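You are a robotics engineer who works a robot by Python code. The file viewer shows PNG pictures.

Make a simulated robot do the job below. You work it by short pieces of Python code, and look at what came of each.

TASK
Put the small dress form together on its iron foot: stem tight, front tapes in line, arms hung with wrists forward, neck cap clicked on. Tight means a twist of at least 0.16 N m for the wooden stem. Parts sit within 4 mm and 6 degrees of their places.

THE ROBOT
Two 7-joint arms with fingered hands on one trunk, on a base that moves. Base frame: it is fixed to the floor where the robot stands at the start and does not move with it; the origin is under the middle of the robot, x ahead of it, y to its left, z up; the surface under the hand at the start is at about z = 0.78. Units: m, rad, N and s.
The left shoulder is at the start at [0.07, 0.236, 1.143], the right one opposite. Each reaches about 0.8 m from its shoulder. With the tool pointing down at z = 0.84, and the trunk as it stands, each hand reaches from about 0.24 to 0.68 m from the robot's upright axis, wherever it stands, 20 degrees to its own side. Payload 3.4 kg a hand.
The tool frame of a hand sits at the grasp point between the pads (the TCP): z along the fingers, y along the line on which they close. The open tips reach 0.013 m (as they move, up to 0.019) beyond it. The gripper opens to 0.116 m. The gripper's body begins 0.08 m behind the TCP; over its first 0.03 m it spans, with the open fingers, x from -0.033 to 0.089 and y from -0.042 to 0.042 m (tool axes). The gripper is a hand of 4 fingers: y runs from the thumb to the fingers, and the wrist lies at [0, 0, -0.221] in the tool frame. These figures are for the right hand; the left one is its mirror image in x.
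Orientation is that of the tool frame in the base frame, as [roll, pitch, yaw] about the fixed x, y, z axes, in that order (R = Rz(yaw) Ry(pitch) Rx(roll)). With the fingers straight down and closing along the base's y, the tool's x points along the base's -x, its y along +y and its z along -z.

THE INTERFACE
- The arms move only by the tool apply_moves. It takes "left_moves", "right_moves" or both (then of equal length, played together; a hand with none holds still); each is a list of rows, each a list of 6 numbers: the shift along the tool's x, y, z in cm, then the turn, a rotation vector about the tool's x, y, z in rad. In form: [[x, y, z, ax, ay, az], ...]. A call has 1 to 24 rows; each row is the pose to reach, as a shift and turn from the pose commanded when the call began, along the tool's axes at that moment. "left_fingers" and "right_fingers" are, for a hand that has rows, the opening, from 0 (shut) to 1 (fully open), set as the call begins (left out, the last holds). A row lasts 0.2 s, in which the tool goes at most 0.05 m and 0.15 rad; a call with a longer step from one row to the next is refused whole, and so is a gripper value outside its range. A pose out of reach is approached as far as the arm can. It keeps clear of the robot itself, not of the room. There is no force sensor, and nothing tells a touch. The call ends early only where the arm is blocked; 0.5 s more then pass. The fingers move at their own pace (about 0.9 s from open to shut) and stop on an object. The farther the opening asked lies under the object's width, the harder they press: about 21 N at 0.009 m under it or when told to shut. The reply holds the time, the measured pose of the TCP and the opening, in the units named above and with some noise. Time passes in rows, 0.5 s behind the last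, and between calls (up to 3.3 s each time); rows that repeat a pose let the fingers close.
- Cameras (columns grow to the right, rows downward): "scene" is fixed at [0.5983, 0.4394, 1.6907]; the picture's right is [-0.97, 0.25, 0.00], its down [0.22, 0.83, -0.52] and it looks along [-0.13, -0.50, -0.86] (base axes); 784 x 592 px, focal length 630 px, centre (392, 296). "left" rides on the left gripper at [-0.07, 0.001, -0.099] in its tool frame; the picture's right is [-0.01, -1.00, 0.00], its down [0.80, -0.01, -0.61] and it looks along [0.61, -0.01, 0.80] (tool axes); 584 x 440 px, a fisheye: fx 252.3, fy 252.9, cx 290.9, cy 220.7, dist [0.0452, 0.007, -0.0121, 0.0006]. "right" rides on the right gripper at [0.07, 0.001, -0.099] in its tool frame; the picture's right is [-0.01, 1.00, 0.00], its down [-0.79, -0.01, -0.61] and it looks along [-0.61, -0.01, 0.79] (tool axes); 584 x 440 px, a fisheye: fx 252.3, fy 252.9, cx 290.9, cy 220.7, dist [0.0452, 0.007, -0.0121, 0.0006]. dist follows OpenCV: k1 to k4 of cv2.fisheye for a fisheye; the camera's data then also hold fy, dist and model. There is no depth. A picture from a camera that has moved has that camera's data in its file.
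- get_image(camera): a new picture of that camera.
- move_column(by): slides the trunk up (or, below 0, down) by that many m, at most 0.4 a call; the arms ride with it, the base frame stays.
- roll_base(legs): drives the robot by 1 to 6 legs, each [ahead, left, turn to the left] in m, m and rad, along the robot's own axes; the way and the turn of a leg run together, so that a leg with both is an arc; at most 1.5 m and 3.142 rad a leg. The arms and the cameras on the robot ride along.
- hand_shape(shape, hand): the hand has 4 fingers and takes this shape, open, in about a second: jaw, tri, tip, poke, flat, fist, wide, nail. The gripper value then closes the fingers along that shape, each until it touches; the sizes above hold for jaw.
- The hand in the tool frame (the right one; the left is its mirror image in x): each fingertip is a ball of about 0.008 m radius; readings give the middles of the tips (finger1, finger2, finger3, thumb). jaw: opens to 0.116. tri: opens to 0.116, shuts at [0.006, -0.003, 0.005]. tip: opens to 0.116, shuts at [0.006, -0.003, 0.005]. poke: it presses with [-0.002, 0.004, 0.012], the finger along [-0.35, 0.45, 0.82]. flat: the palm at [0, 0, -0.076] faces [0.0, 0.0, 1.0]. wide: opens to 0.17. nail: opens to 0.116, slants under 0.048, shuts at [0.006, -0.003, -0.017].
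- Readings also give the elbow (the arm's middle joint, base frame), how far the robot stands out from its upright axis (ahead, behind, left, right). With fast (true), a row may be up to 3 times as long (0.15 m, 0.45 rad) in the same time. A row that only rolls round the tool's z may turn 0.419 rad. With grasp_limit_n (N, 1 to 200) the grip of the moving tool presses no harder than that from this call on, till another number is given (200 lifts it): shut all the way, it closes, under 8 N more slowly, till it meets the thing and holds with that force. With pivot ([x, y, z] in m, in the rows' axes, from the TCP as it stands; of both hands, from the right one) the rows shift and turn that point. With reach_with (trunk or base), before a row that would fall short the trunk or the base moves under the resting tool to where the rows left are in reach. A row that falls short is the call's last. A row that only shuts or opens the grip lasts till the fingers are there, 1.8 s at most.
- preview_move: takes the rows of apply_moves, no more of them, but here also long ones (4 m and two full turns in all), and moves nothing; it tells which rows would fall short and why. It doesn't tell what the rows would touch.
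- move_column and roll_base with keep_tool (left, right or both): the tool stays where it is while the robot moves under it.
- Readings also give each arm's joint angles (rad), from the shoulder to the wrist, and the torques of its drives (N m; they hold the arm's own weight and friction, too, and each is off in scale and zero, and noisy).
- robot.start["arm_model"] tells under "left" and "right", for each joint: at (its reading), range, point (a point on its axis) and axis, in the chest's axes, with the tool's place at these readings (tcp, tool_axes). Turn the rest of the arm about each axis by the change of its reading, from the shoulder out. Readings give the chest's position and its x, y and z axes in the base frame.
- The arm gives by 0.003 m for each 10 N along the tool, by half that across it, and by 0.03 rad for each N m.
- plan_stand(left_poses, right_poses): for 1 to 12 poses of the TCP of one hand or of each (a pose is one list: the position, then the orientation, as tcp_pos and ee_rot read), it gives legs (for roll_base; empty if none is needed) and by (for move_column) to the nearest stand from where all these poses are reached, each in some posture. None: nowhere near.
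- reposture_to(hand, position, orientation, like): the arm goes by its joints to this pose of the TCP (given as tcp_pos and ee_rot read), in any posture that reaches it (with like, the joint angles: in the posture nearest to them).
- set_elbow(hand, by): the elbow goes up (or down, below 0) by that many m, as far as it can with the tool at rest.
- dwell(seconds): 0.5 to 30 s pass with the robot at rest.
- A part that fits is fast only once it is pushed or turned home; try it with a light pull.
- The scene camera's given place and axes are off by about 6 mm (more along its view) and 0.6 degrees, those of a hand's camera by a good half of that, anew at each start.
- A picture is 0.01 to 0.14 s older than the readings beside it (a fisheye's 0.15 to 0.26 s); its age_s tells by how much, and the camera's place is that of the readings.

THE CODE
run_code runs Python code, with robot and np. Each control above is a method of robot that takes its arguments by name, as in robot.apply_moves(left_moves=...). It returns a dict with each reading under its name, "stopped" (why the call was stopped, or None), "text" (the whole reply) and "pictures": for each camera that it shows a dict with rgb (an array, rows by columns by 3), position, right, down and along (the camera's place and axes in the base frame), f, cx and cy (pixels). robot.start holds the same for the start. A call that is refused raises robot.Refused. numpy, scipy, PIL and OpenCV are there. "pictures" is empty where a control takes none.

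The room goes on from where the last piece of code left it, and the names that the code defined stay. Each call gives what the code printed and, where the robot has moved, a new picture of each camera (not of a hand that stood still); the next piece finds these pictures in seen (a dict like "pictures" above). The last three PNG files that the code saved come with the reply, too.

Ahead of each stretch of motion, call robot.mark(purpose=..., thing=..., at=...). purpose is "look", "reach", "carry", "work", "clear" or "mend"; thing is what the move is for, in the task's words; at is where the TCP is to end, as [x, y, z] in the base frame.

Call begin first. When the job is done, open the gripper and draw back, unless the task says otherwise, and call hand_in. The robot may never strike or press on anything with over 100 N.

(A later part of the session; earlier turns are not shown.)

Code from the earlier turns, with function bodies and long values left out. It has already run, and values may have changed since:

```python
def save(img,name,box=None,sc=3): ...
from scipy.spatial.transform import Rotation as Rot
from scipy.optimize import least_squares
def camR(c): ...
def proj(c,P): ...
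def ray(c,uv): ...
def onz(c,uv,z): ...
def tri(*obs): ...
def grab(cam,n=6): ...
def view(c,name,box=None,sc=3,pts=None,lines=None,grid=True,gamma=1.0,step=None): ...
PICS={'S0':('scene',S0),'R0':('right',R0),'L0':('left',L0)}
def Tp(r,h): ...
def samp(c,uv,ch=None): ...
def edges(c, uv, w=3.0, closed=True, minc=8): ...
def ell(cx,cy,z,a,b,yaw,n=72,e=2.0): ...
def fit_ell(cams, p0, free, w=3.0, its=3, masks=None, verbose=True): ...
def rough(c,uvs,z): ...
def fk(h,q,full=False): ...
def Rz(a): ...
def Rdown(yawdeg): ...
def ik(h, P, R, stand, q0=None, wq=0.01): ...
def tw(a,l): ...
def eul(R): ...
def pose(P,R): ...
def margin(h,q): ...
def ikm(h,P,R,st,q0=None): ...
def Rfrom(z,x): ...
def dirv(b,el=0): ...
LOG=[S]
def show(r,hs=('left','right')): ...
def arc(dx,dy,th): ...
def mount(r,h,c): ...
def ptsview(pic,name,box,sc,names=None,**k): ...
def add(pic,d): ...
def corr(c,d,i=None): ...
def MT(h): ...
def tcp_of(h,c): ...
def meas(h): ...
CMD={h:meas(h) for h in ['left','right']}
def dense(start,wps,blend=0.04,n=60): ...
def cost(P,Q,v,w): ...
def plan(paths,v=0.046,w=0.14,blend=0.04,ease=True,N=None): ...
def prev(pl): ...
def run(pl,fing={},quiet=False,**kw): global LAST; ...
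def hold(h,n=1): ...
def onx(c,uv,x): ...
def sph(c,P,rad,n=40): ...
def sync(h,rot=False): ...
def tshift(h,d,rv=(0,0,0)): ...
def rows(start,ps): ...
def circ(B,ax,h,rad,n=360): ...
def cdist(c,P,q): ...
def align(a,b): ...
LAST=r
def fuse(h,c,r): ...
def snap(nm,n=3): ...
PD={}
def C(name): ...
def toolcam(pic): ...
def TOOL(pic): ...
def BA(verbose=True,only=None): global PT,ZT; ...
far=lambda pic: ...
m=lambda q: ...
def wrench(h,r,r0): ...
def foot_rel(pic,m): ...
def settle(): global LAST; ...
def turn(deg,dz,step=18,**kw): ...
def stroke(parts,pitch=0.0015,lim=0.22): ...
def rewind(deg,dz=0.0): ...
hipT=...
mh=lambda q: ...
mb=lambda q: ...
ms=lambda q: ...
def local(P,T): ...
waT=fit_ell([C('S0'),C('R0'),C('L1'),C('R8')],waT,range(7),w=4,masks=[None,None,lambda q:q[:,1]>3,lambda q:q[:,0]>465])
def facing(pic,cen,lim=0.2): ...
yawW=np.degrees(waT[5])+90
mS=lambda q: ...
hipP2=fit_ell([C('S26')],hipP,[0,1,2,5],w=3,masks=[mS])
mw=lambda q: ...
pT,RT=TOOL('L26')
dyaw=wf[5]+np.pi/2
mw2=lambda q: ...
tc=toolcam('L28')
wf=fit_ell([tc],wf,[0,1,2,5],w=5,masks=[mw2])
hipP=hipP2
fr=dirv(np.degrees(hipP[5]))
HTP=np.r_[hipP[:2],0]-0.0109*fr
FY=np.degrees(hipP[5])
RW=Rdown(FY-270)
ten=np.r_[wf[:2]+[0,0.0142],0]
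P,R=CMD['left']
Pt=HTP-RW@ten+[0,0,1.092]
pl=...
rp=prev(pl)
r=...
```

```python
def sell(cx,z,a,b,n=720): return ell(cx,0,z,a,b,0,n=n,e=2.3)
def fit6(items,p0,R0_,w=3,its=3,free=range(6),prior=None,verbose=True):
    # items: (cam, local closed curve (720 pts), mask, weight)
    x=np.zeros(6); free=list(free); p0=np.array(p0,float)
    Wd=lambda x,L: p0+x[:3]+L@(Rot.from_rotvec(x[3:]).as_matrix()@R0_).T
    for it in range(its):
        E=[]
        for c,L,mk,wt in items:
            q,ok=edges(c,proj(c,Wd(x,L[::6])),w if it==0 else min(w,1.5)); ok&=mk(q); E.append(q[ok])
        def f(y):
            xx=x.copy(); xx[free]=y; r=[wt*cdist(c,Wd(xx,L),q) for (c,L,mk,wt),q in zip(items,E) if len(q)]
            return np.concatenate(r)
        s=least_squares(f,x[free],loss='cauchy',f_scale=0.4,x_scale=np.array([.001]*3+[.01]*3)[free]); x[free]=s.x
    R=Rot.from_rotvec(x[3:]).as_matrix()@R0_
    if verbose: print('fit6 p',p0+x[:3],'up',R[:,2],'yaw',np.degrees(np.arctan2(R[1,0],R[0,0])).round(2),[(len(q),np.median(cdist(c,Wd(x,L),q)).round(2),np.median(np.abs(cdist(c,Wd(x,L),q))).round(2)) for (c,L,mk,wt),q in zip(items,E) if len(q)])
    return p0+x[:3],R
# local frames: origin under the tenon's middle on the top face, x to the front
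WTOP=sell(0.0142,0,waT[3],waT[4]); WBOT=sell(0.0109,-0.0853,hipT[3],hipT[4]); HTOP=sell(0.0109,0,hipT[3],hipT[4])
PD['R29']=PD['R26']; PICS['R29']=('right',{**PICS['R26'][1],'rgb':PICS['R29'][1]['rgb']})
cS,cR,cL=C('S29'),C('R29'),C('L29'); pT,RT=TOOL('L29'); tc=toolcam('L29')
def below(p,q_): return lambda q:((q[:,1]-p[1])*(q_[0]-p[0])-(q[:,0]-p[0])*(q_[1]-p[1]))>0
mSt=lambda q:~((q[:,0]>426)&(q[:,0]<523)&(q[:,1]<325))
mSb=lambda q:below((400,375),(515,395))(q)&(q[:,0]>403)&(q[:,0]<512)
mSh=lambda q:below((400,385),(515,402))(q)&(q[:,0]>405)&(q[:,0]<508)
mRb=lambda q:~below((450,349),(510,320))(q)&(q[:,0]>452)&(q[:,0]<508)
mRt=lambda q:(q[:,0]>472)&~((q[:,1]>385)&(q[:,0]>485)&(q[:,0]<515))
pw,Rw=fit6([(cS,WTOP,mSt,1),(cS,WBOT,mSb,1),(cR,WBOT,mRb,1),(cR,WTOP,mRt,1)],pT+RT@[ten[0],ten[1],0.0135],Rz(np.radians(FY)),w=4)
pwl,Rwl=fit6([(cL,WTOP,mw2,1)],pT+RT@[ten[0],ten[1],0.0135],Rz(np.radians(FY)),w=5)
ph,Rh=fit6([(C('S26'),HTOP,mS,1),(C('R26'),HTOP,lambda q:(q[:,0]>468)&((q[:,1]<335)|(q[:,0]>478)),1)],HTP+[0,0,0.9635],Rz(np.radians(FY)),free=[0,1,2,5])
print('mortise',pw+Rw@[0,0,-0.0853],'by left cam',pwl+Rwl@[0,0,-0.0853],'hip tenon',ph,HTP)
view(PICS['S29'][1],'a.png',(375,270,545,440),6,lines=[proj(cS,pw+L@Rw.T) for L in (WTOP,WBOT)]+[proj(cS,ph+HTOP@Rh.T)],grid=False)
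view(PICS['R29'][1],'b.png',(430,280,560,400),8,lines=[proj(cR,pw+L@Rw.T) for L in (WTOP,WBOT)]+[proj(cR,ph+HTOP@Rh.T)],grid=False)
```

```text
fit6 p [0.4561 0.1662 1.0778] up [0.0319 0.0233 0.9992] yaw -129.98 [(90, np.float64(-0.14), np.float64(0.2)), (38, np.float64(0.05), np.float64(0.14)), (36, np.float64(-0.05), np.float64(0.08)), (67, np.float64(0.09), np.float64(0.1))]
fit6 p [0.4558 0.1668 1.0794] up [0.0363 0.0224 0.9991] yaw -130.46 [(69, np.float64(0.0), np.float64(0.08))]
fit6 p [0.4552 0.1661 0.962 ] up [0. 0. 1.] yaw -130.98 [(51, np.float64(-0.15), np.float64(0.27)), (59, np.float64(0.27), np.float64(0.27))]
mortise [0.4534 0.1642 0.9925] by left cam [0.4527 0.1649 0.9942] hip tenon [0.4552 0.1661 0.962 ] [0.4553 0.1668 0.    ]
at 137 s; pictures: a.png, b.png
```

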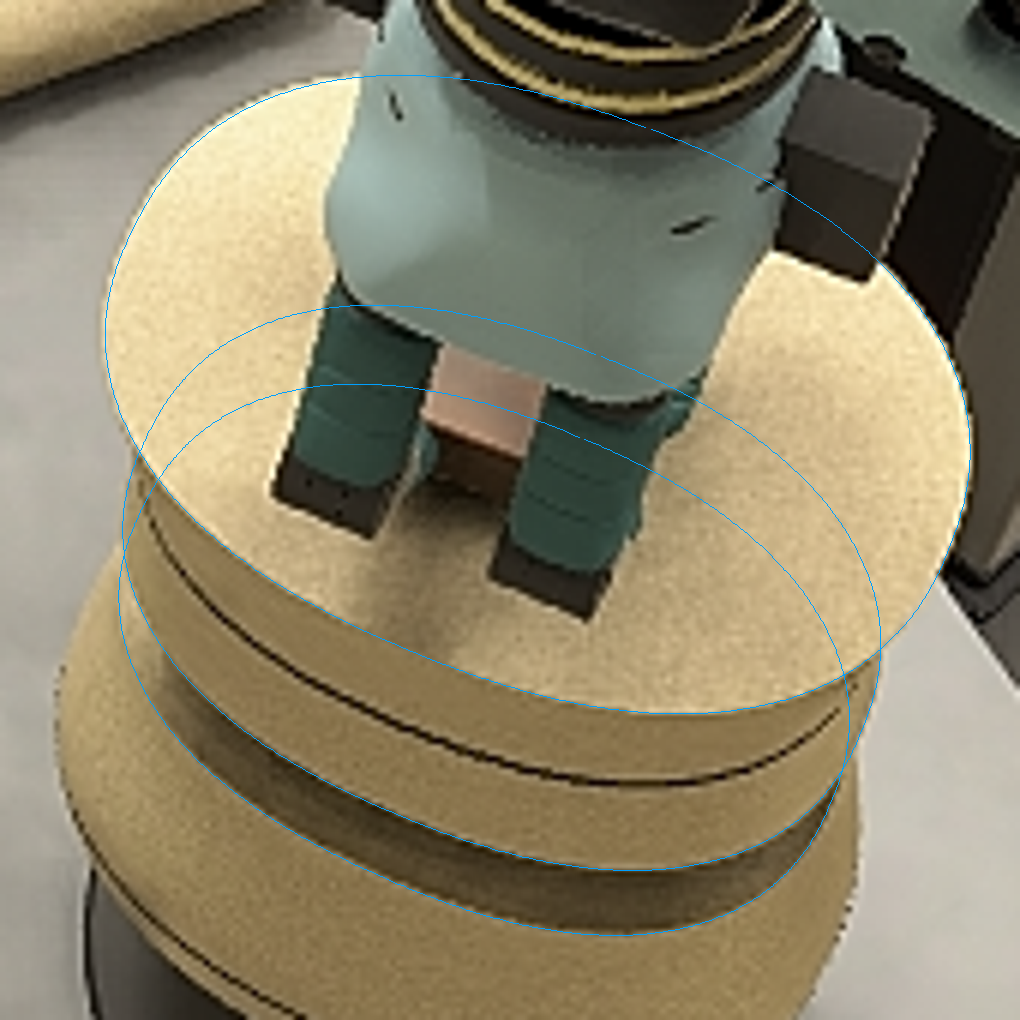

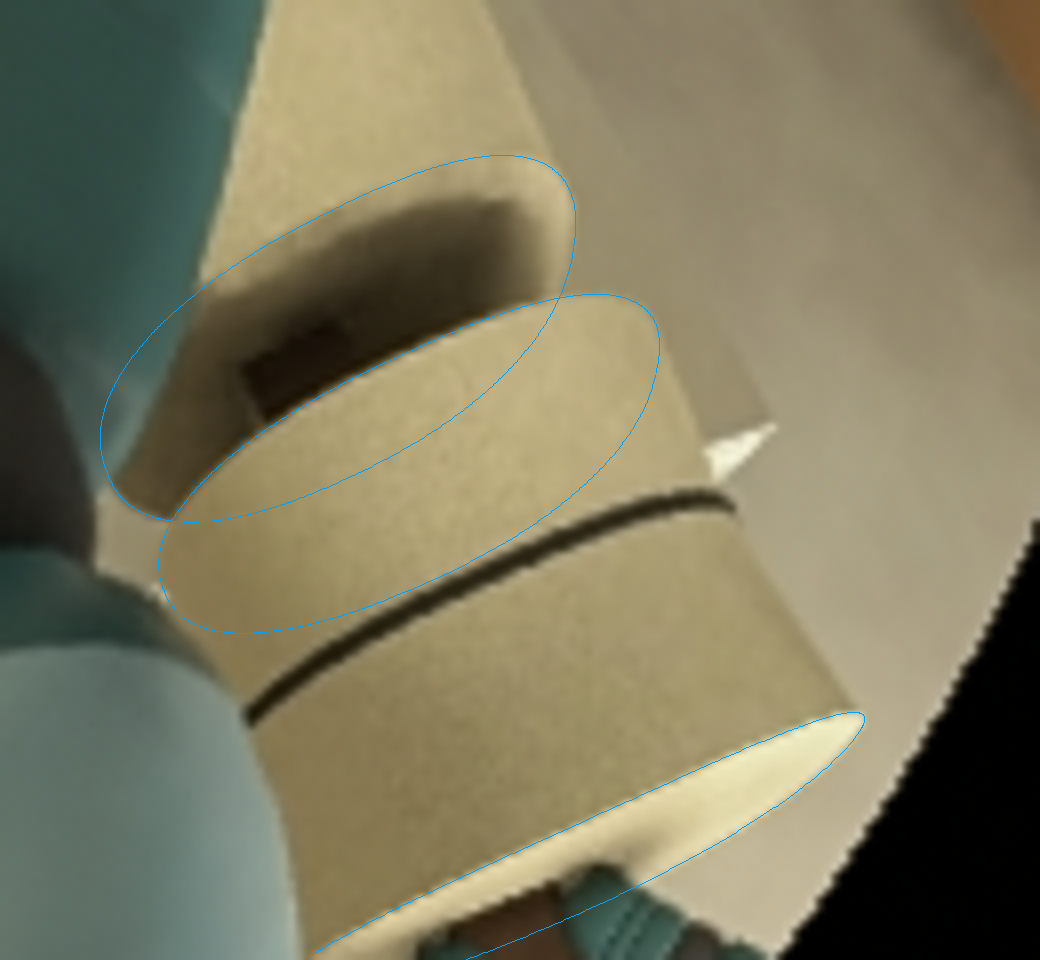

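```python
def moved(h,p_now,R_now,p_to,R_to):
    # command that takes a held part from (p_now,R_now) to (p_to,R_to); the tool's true place is pT
    D=R_to@R_now.T; P,R=CMD[h]; return (P+(p_to+D@(pT-p_now))-pT, D@R)
Rm=Rot.from_matrix([Rw,Rwl]).mean().as_matrix()
tgt=moved('left',pw,Rm,np.r_[ph[:2],pw[2]-0.006],Rh)
r=run(plan({'left':[tgt]},v=0.004,w=0.02),quiet=True); r3=settle(); snap('L30');snap('R30');snap('S30',5)
PD['R30']=PD['R26']; PICS['R30']=('right',{**PICS['R26'][1],'rgb':PICS['R30'][1]['rgb']})
cS,cR,cL=C('S30'),C('R30'),C('L30'); pT,RT=TOOL('L30')
pw,Rw=fit6([(cS,WTOP,mSt,1),(cS,WBOT,mSb,1),(cR,WBOT,mRb,1),(cR,WTOP,mRt,1)],np.r_[ph[:2],pw[2]-0.006],Rh,w=2.5)
pwl,Rwl=fit6([(cL,WTOP,mw2,1)],pw,Rw,w=5)
print('mortise',pw+Rw@[0,0,-0.0853],'by left cam',pwl+Rwl@[0,0,-0.0853],'hip tenon',ph)
```

```text
fit6 p [0.4548 0.1648 1.0707] up [-0.0005  0.0015  1.    ] yaw -130.77 [(90, np.float64(-0.15), np.float64(0.16)), (39, np.float64(0.0), np.float64(0.13)), (39, np.float64(-0.08), np.float64(0.1)), (77, np.float64(0.06), np.float64(0.06))]
fit6 p [0.4555 0.1657 1.0718] up [ 0.0004 -0.0026  1.    ] yaw -131.3 [(69, np.float64(-0.01), np.float64(0.06))]
mortise [0.4549 0.1647 0.9854] by left cam [0.4554 0.166  0.9865] hip tenon [0.4552 0.1661 0.962 ]
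at 138 s; pictures: scene, left
```

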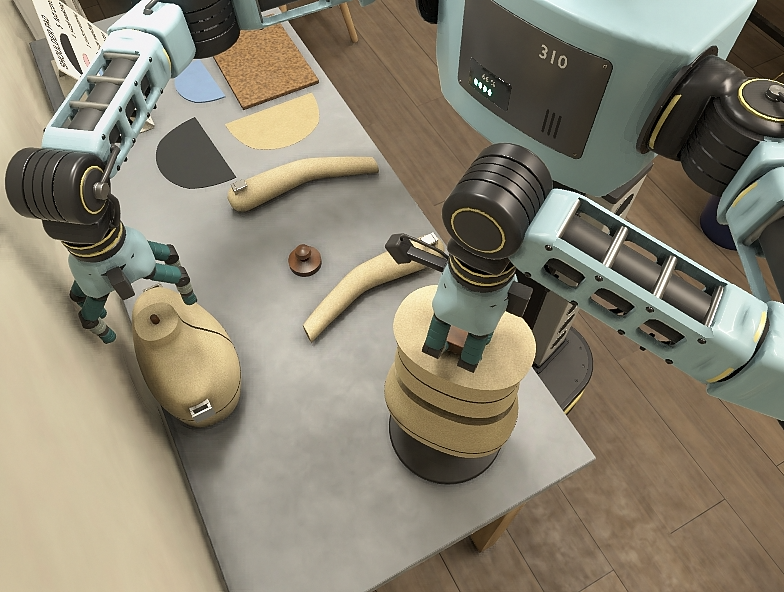

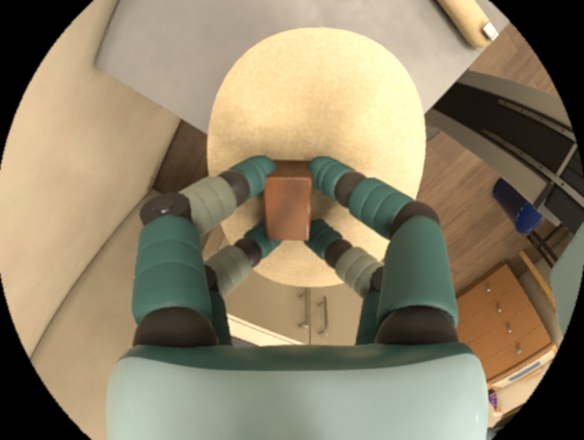

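```python
P,R=CMD['left']; P=P+[0.0003,0.0011,0]
r=run({'left':[(P+[0,0,-z],R) for z in (0.002,0.005,0.008,0.011)]},quiet=True); w=wrench('left',r,r3); print(r3['left_tcp_pos'],r['left_tcp_pos'],w)
if w[2]<5:
    r=run({'left':[(P+[0,0,-z],R) for z in (0.016,0.021,0.024,0.026)]},quiet=True); r=settle(); print(r['left_tcp_pos'],CMD['left'][0],wrench('left',r,r3))
snap('S31',4);snap('R31')
view(PICS['S31'][1],'a.png',(375,280,545,470),5,grid=False)
view(PICS['R31'][1],'b.png',(430,240,560,400),6,grid=False)
```

```text
[0.4515, 0.1651, 1.0869] [0.4514, 0.1645, 1.075] [ 0.2028  1.8638  3.7511 -0.3302  0.2244 -0.054 ]
[0.4513, 0.1661, 1.0631] [0.4511 0.1661 1.0598] [-0.2045  1.7834  5.9547 -0.2845 -0.0615 -0.0898]
at 141 s; pictures: scene, left, a.png, b.png
```

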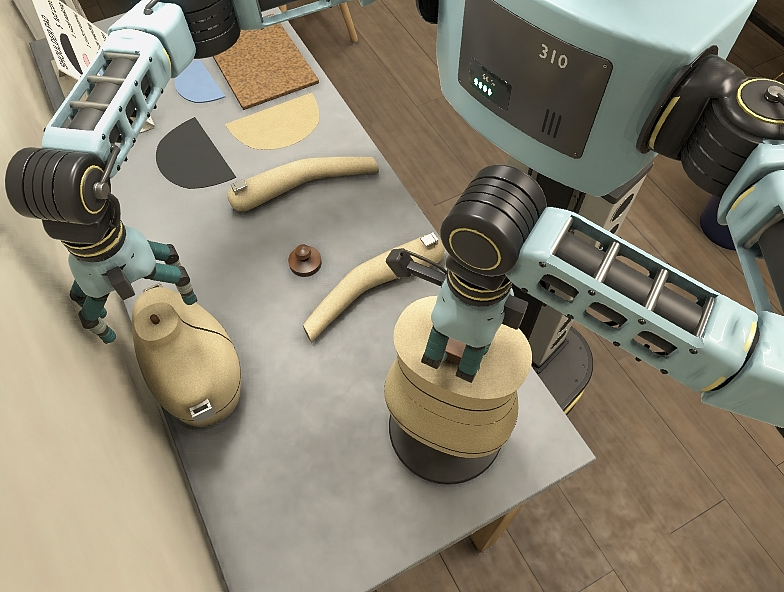

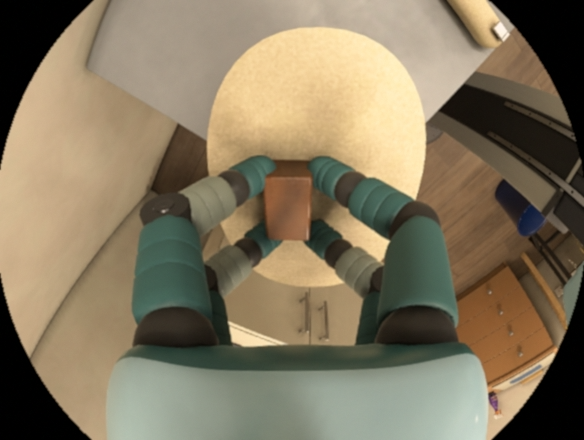

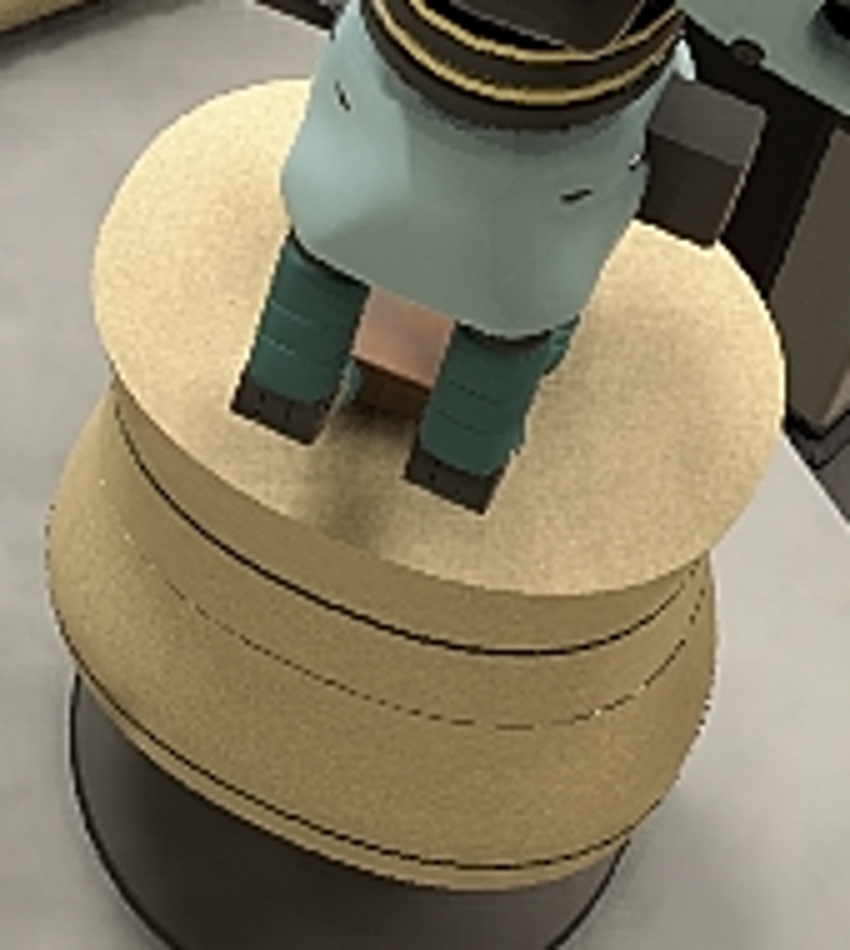

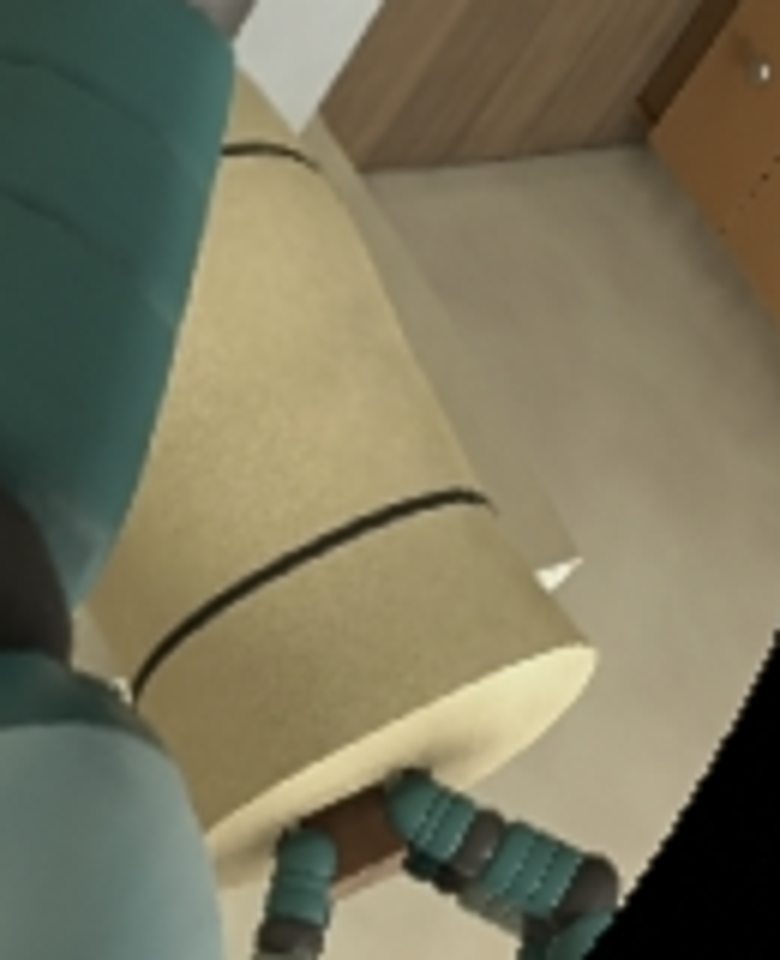

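```python
# neck top at the old and the new place
nk=fit_ell([C('S0'),C('R1'),C('L1')],[*PT['neckpin'][:2],0.972,0.028,0.029,np.radians(195),2.3],[0,1,2,3,4],w=3,masks=[lambda q:(q[:,1]>312)|(q[:,0]>232),lambda q:q[:,0]<396,None])
nk2=fit_ell([C('S21'),C('R26')],[*PT['pin2'][:2],nk[2],nk[3],nk[4],np.radians(195),2.3],[0,1,2,3,4,6],w=3,masks=[lambda q:(q[:,1]>315)|(q[:,0]>174),lambda q:q[:,1]<205])
print(PT['neckpin'],PT['pin2'])
b0=[nk[0]-0.008,nk[1]-0.002,ZT,waT[3],waT[4],np.radians(195),2.3]
for pic,nm,box,sc in [('R8','a.png',(240,240,400,350),7),('L2','b.png',(395,20,560,140),7),('S0','c.png',(170,270,310,435),6)]:
    view(PICS[pic][1],nm,box,sc,lines=[proj(C(pic),ell(*b0[:6],e=2.3)),proj(C(pic),ell(*nk[:6],e=2.3))])
```

```text
fit [0.7245 0.0019 0.9737 0.0269 0.0272 3.4034 2.3   ] yaw deg 195.0 med res 0.11 [59, 66, 82]
fit [ 0.7976 -0.0148  0.9737  0.0271  0.027   3.4034  2.3009] yaw deg 195.0 med res 0.11 [60, 66]
[0.7244 0.0015 0.9847] [ 0.7975 -0.0156  0.985 ]
at 141 s; pictures: a.png, b.png, c.png
```

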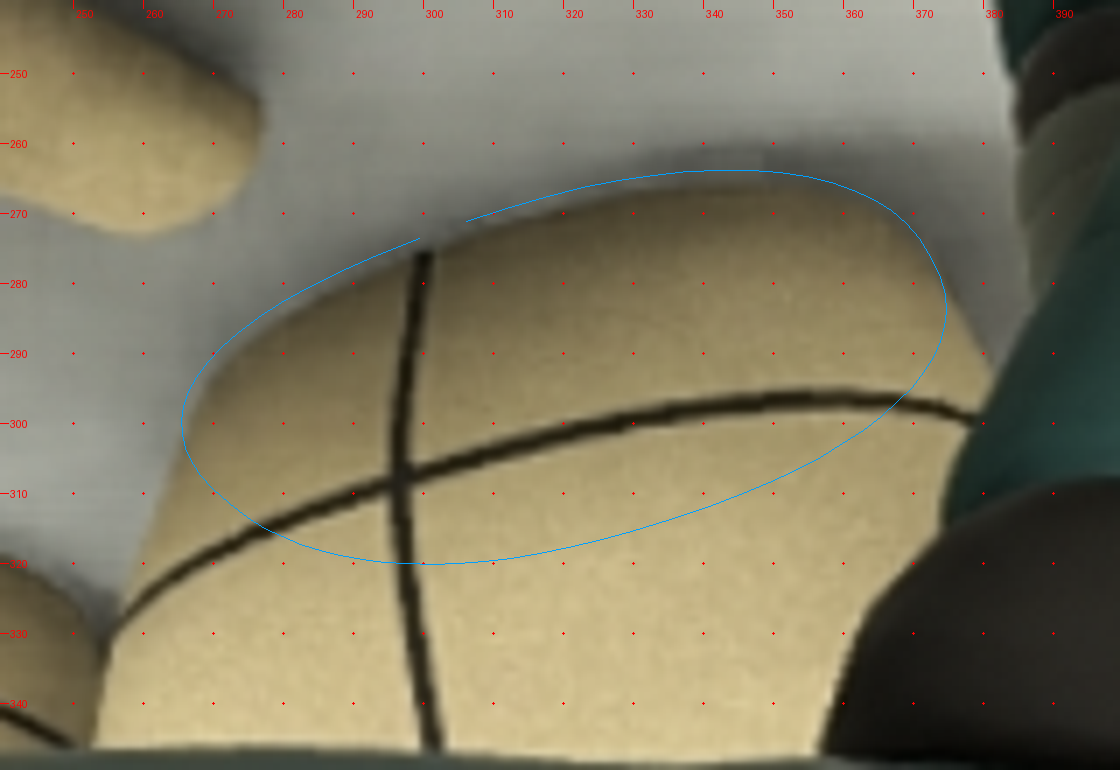

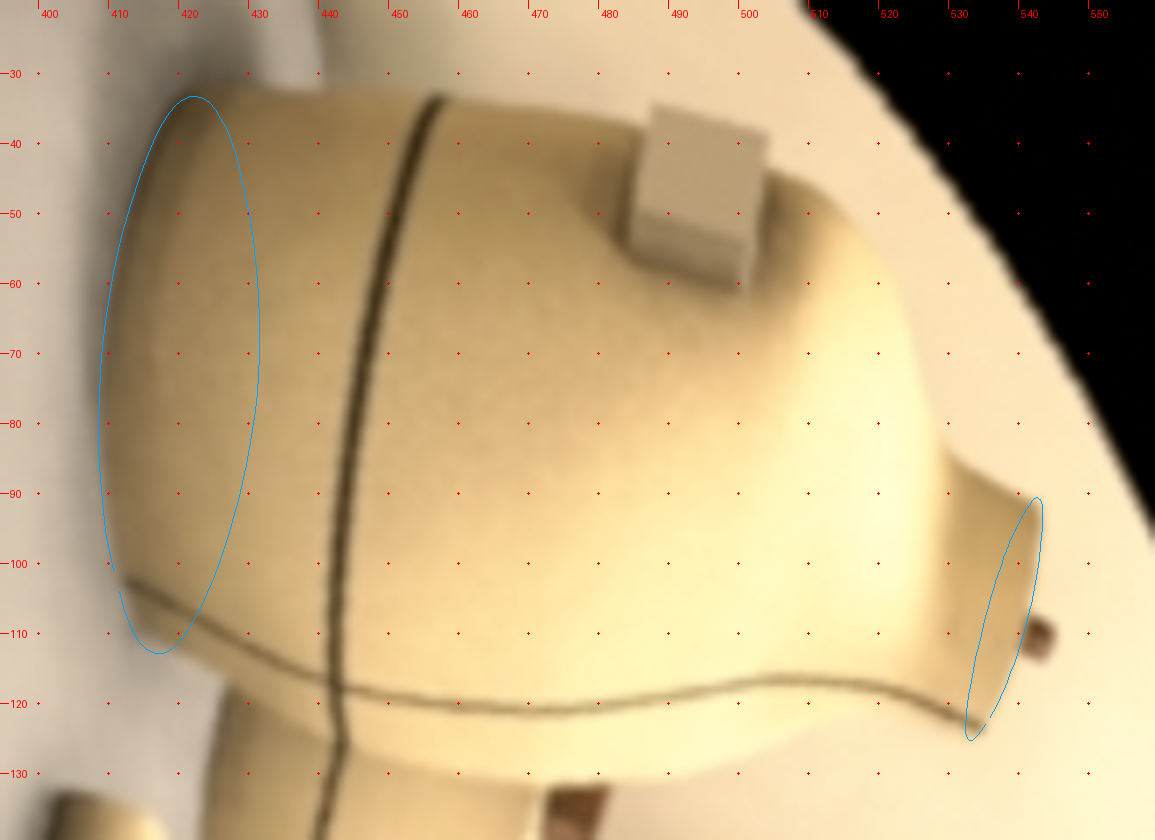

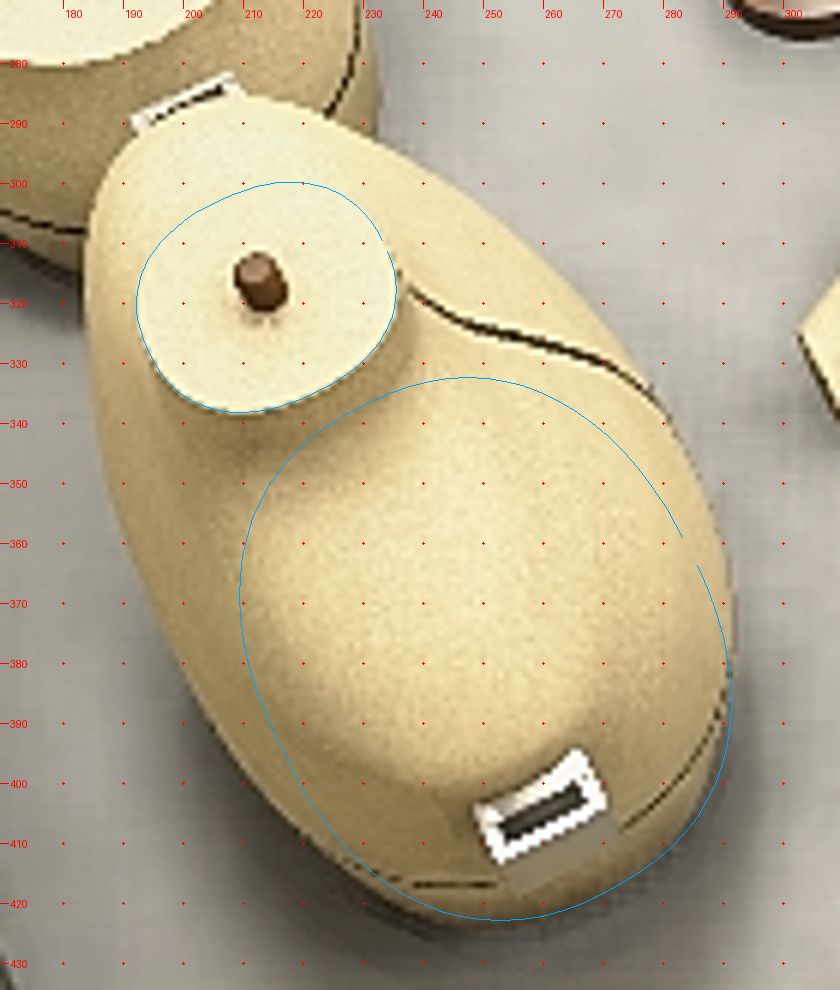

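```python
cb=fit_ell([C('R8'),C('L2'),C('S0'),C('L5')],np.array(b0)+[0.003,0.001,0,0,0,0,0],[0,1,5],w=3,masks=[lambda q:(q[:,1]<293)&(q[:,0]<370)&(np.abs(q[:,0]-300)>4),lambda q:(q[:,0]<417)&(q[:,1]<98),lambda q:(q[:,1]>395)&(q[:,0]>243),lambda q:(q[:,0]<432)&(q[:,1]<103)])
print('neck in base frame',local(nk,cb),local(PT['neckpin'],cb))
for k in ['sL3','sL4','sR1','sR2','sLc']: print(k,local(PT[k],cb),PT[k][2]-ZT)
b1=cb.copy(); b1[:2]+=nk2[:2]-nk[:2]
view(PICS['L26'][1],'a.png',(210,235,340,350),8,lines=[proj(C('L26'),ell(*b1[:6],e=2.3))])
view(PICS['R26'][1],'b.png',(265,0,325,40),18)
view(PICS['R8'][1],'c.png',(240,240,400,350),6,lines=[proj(C('R8'),ell(*cb[:6],e=2.3))])
```

```text
fit [0.7197 0.0011 0.7789 0.0571 0.0789 3.3943 2.3   ] yaw deg 194.5 med res 0.29 [23, 20, 17, 20]
neck in base frame [-0.0049  0.0004] [-0.0047  0.0008]
sL3 [-0.0142 -0.1109] 0.12015472374520908
sL4 [ 0.0126 -0.1103] 0.12092259302023223
sR1 [0.0094 0.1116] 0.11881359282227688
sR2 [-0.0178  0.1109] 0.11983084025887625
sLc [-0.0009 -0.1057] 0.1230705004344641
at 141 s; pictures: a.png, b.png, c.png
```

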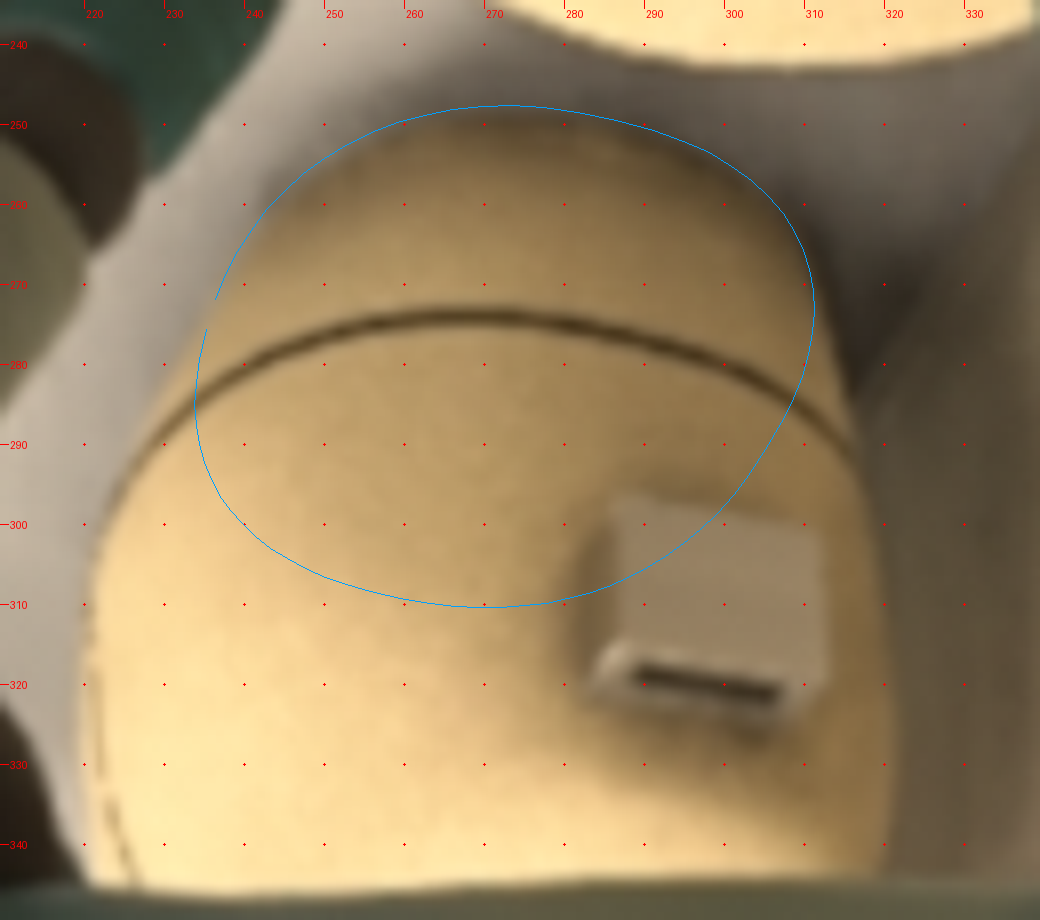

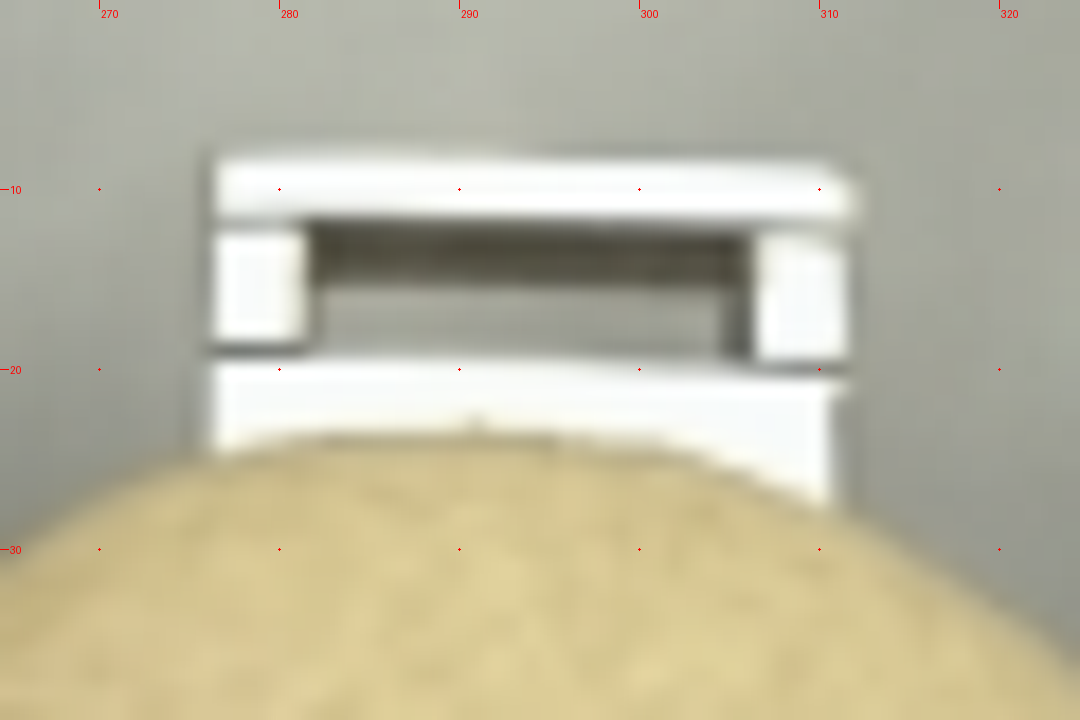

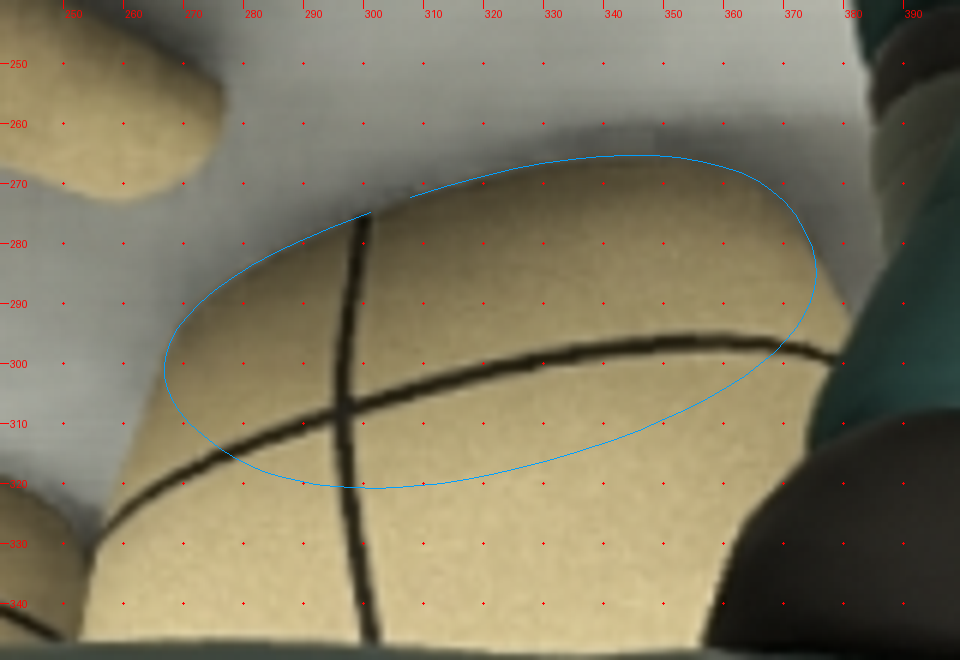

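```python
tc=toolcam('R26'); nf=fit_ell([tc],[0,0.001,0.041,0.027,0.027,np.pi/2,2.3],[0,1,2],w=5,masks=[lambda q:q[:,1]<205])
pT,RT=TOOL('R26'); print(RT.T@(nk2[:3]-pT))
robot.mark(purpose='reach',thing='chest piece',at=[0.7976,-0.015,0.963])
Pl,Rl=CMD['left']
pl=plan({'right':[tshift('right',[nf[0],nf[1],0.02]),tshift('right',[nf[0],nf[1],nf[2]+0.011])]},v=0.016,blend=0.005); n=len(pl['right'])
pl['left']=[(Pl+[0,0,z],Rl) for z in np.r_[0.002,0.003,np.linspace(0.008,0.025,n-2)]]
r=run(pl,{'left':0.5,'right':0.62},quiet=True,grasp_limit_n=200); settle(); snap('R32'); snap('S32',4); snap('L32'); tc=toolcam('R32')
nf=fit_ell([tc],[0,0.0,-0.011,0.027,0.027,np.pi/2,2.3],[0,1,2],w=6)
view(PICS['R32'][1],'a.png',(160,0,420,320),3.5,lines=[proj(tc,ell(*nf[:6],e=2.3))]+[sph(tc,np.array(t),0.008) for t in LAST['right_fingertips']])
```

```text
fit [-0.0031  0.0015  0.0407  0.027   0.027   1.5708  2.3   ] yaw deg 90.0 med res 0.14 [65]
[-0.0032  0.0015  0.0408]
fit [-0.0002  0.0009 -0.011   0.027   0.027   1.5708  2.3   ] yaw deg 90.0 med res 0.16 [85]
at 144 s; pictures: scene, right, left, a.png
```

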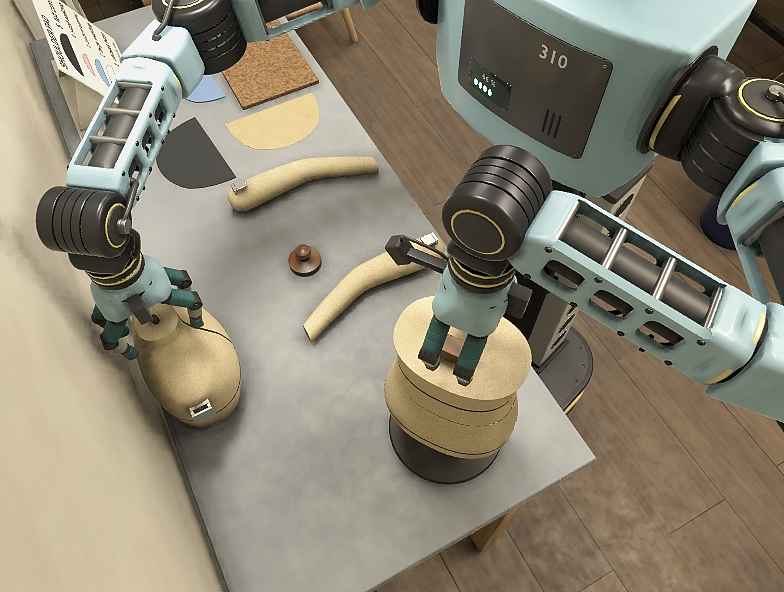

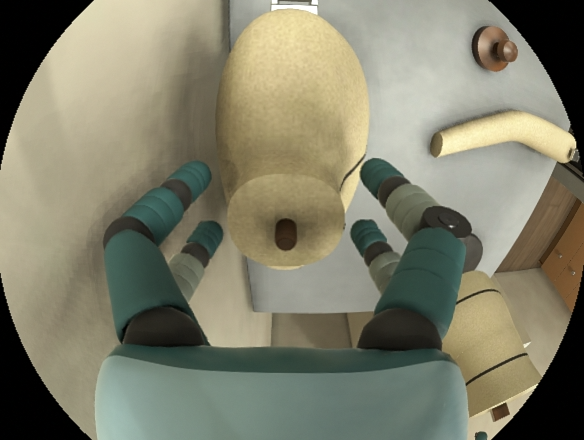

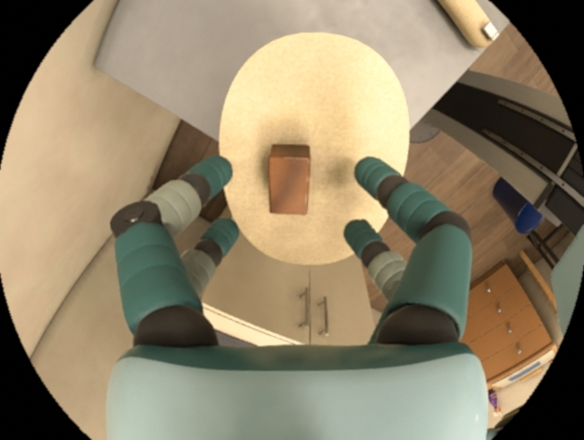

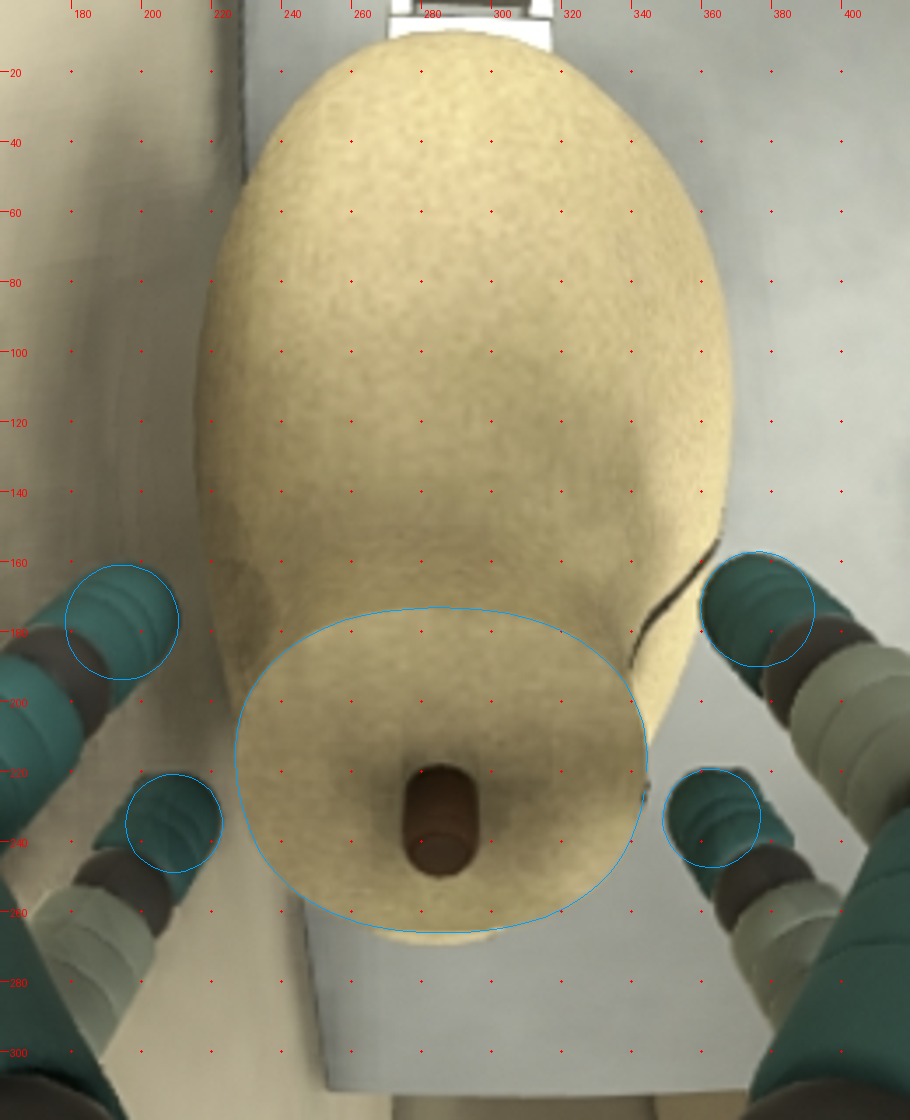

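```python
PW,RWa=fit6([(C('S32'),WTOP,lambda q:~((q[:,0]>430)&(q[:,0]<523)&(q[:,1]<335)),1),(C('L32'),WTOP,lambda q:(q[:,1]<150)|((q[:,1]>250)&(q[:,0]>245)&(q[:,0]<350)),1)],[0.455,0.166,1.048],Rh,w=4)
r=run({'right':[tshift('right',[0,0.0006,0])]*6},{'right':0.0}); print(r['right_fingertips'])
robot.mark(purpose='carry',thing='chest piece',at=[0.449,0.159,1.232])
r=robot.move_column(by=0.15); LOG.append(r); LAST=r; show(r); print(r['right_fingertips'])
for h in CMD: CMD[h]=(CMD[h][0]+[0,0,0.15],CMD[h][1]); print(h,CMD[h][0])
snap('R33'); tc=toolcam('R33')
view(PICS['R33'][1],'a.png',(160,0,420,320),3.5,lines=[proj(tc,ell(*nf[:6],e=2.3))])
```

```text
fit6 p [0.4557 0.1662 1.048 ] up [-0.0023 -0.0075  1.    ] yaw -132.05 [(90, np.float64(-0.04), np.float64(0.18)), (76, np.float64(0.05), np.float64(0.12))]
t 145.9 stopped None base [0.1972, -0.1493, 0.519] chest [0.2021, -0.1489, 1.224]
right p [ 0.7976 -0.0164  0.9629] rot [-3.141  0.    -1.307] w 0.045 
   q [ 1.447  0.494 -1.478  1.14  -1.684  1.553  0.901] 
   tau [14.22  0.96  6.25  1.25  0.27 -0.15 -0.03] elbow [0.6464, -0.2822, 1.1939]
    right meas [ 0.7974 -0.0168  0.9633] err mm [ 2.25 -3.21 -0.01] rot err [ 0.0009 -0.0027  0.0014]
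[[0.0195, 0.0283, 0.0039], [-0.0188, 0.029, 0.0041], [-0.0191, -0.0305, 0.0042], [0.0185, -0.0308, 0.0038]]
t 148.5 stopped None base [0.1972, -0.1493, 0.519] chest [0.2037, -0.1483, 1.3713]
left p [0.4532 0.1642 1.234 ] rot [3.102 0.014 2.416] w 0.0569 
   q [ 1.653  0.881 -1.361  2.183 -1.414  1.751 -1.501] 
   tau [10.14  0.44  4.51 -1.33  0.01  0.14 -0.01] elbow [0.2123, 0.3544, 1.3961]
right p [ 0.797  -0.013   1.1136] rot [ 3.141  0.    -1.307] w 0.0447 
   q [ 1.456  0.496 -1.489  1.143 -1.676  1.552  0.904] 
   tau [15.87  0.73  7.07  1.23  0.09 -0.1   0.04] elbow [0.6477, -0.2855, 1.3465]
[[0.0195, 0.0283, 0.0039], [-0.0188, 0.029, 0.0041], [-0.0191, -0.0305, 0.0042], [0.0185, -0.0308, 0.0038]]
left [0.4511 0.1661 1.2348]
right [ 0.7951 -0.0136  1.1133]
at 148 s; pictures: scene, right, left, a.png
```

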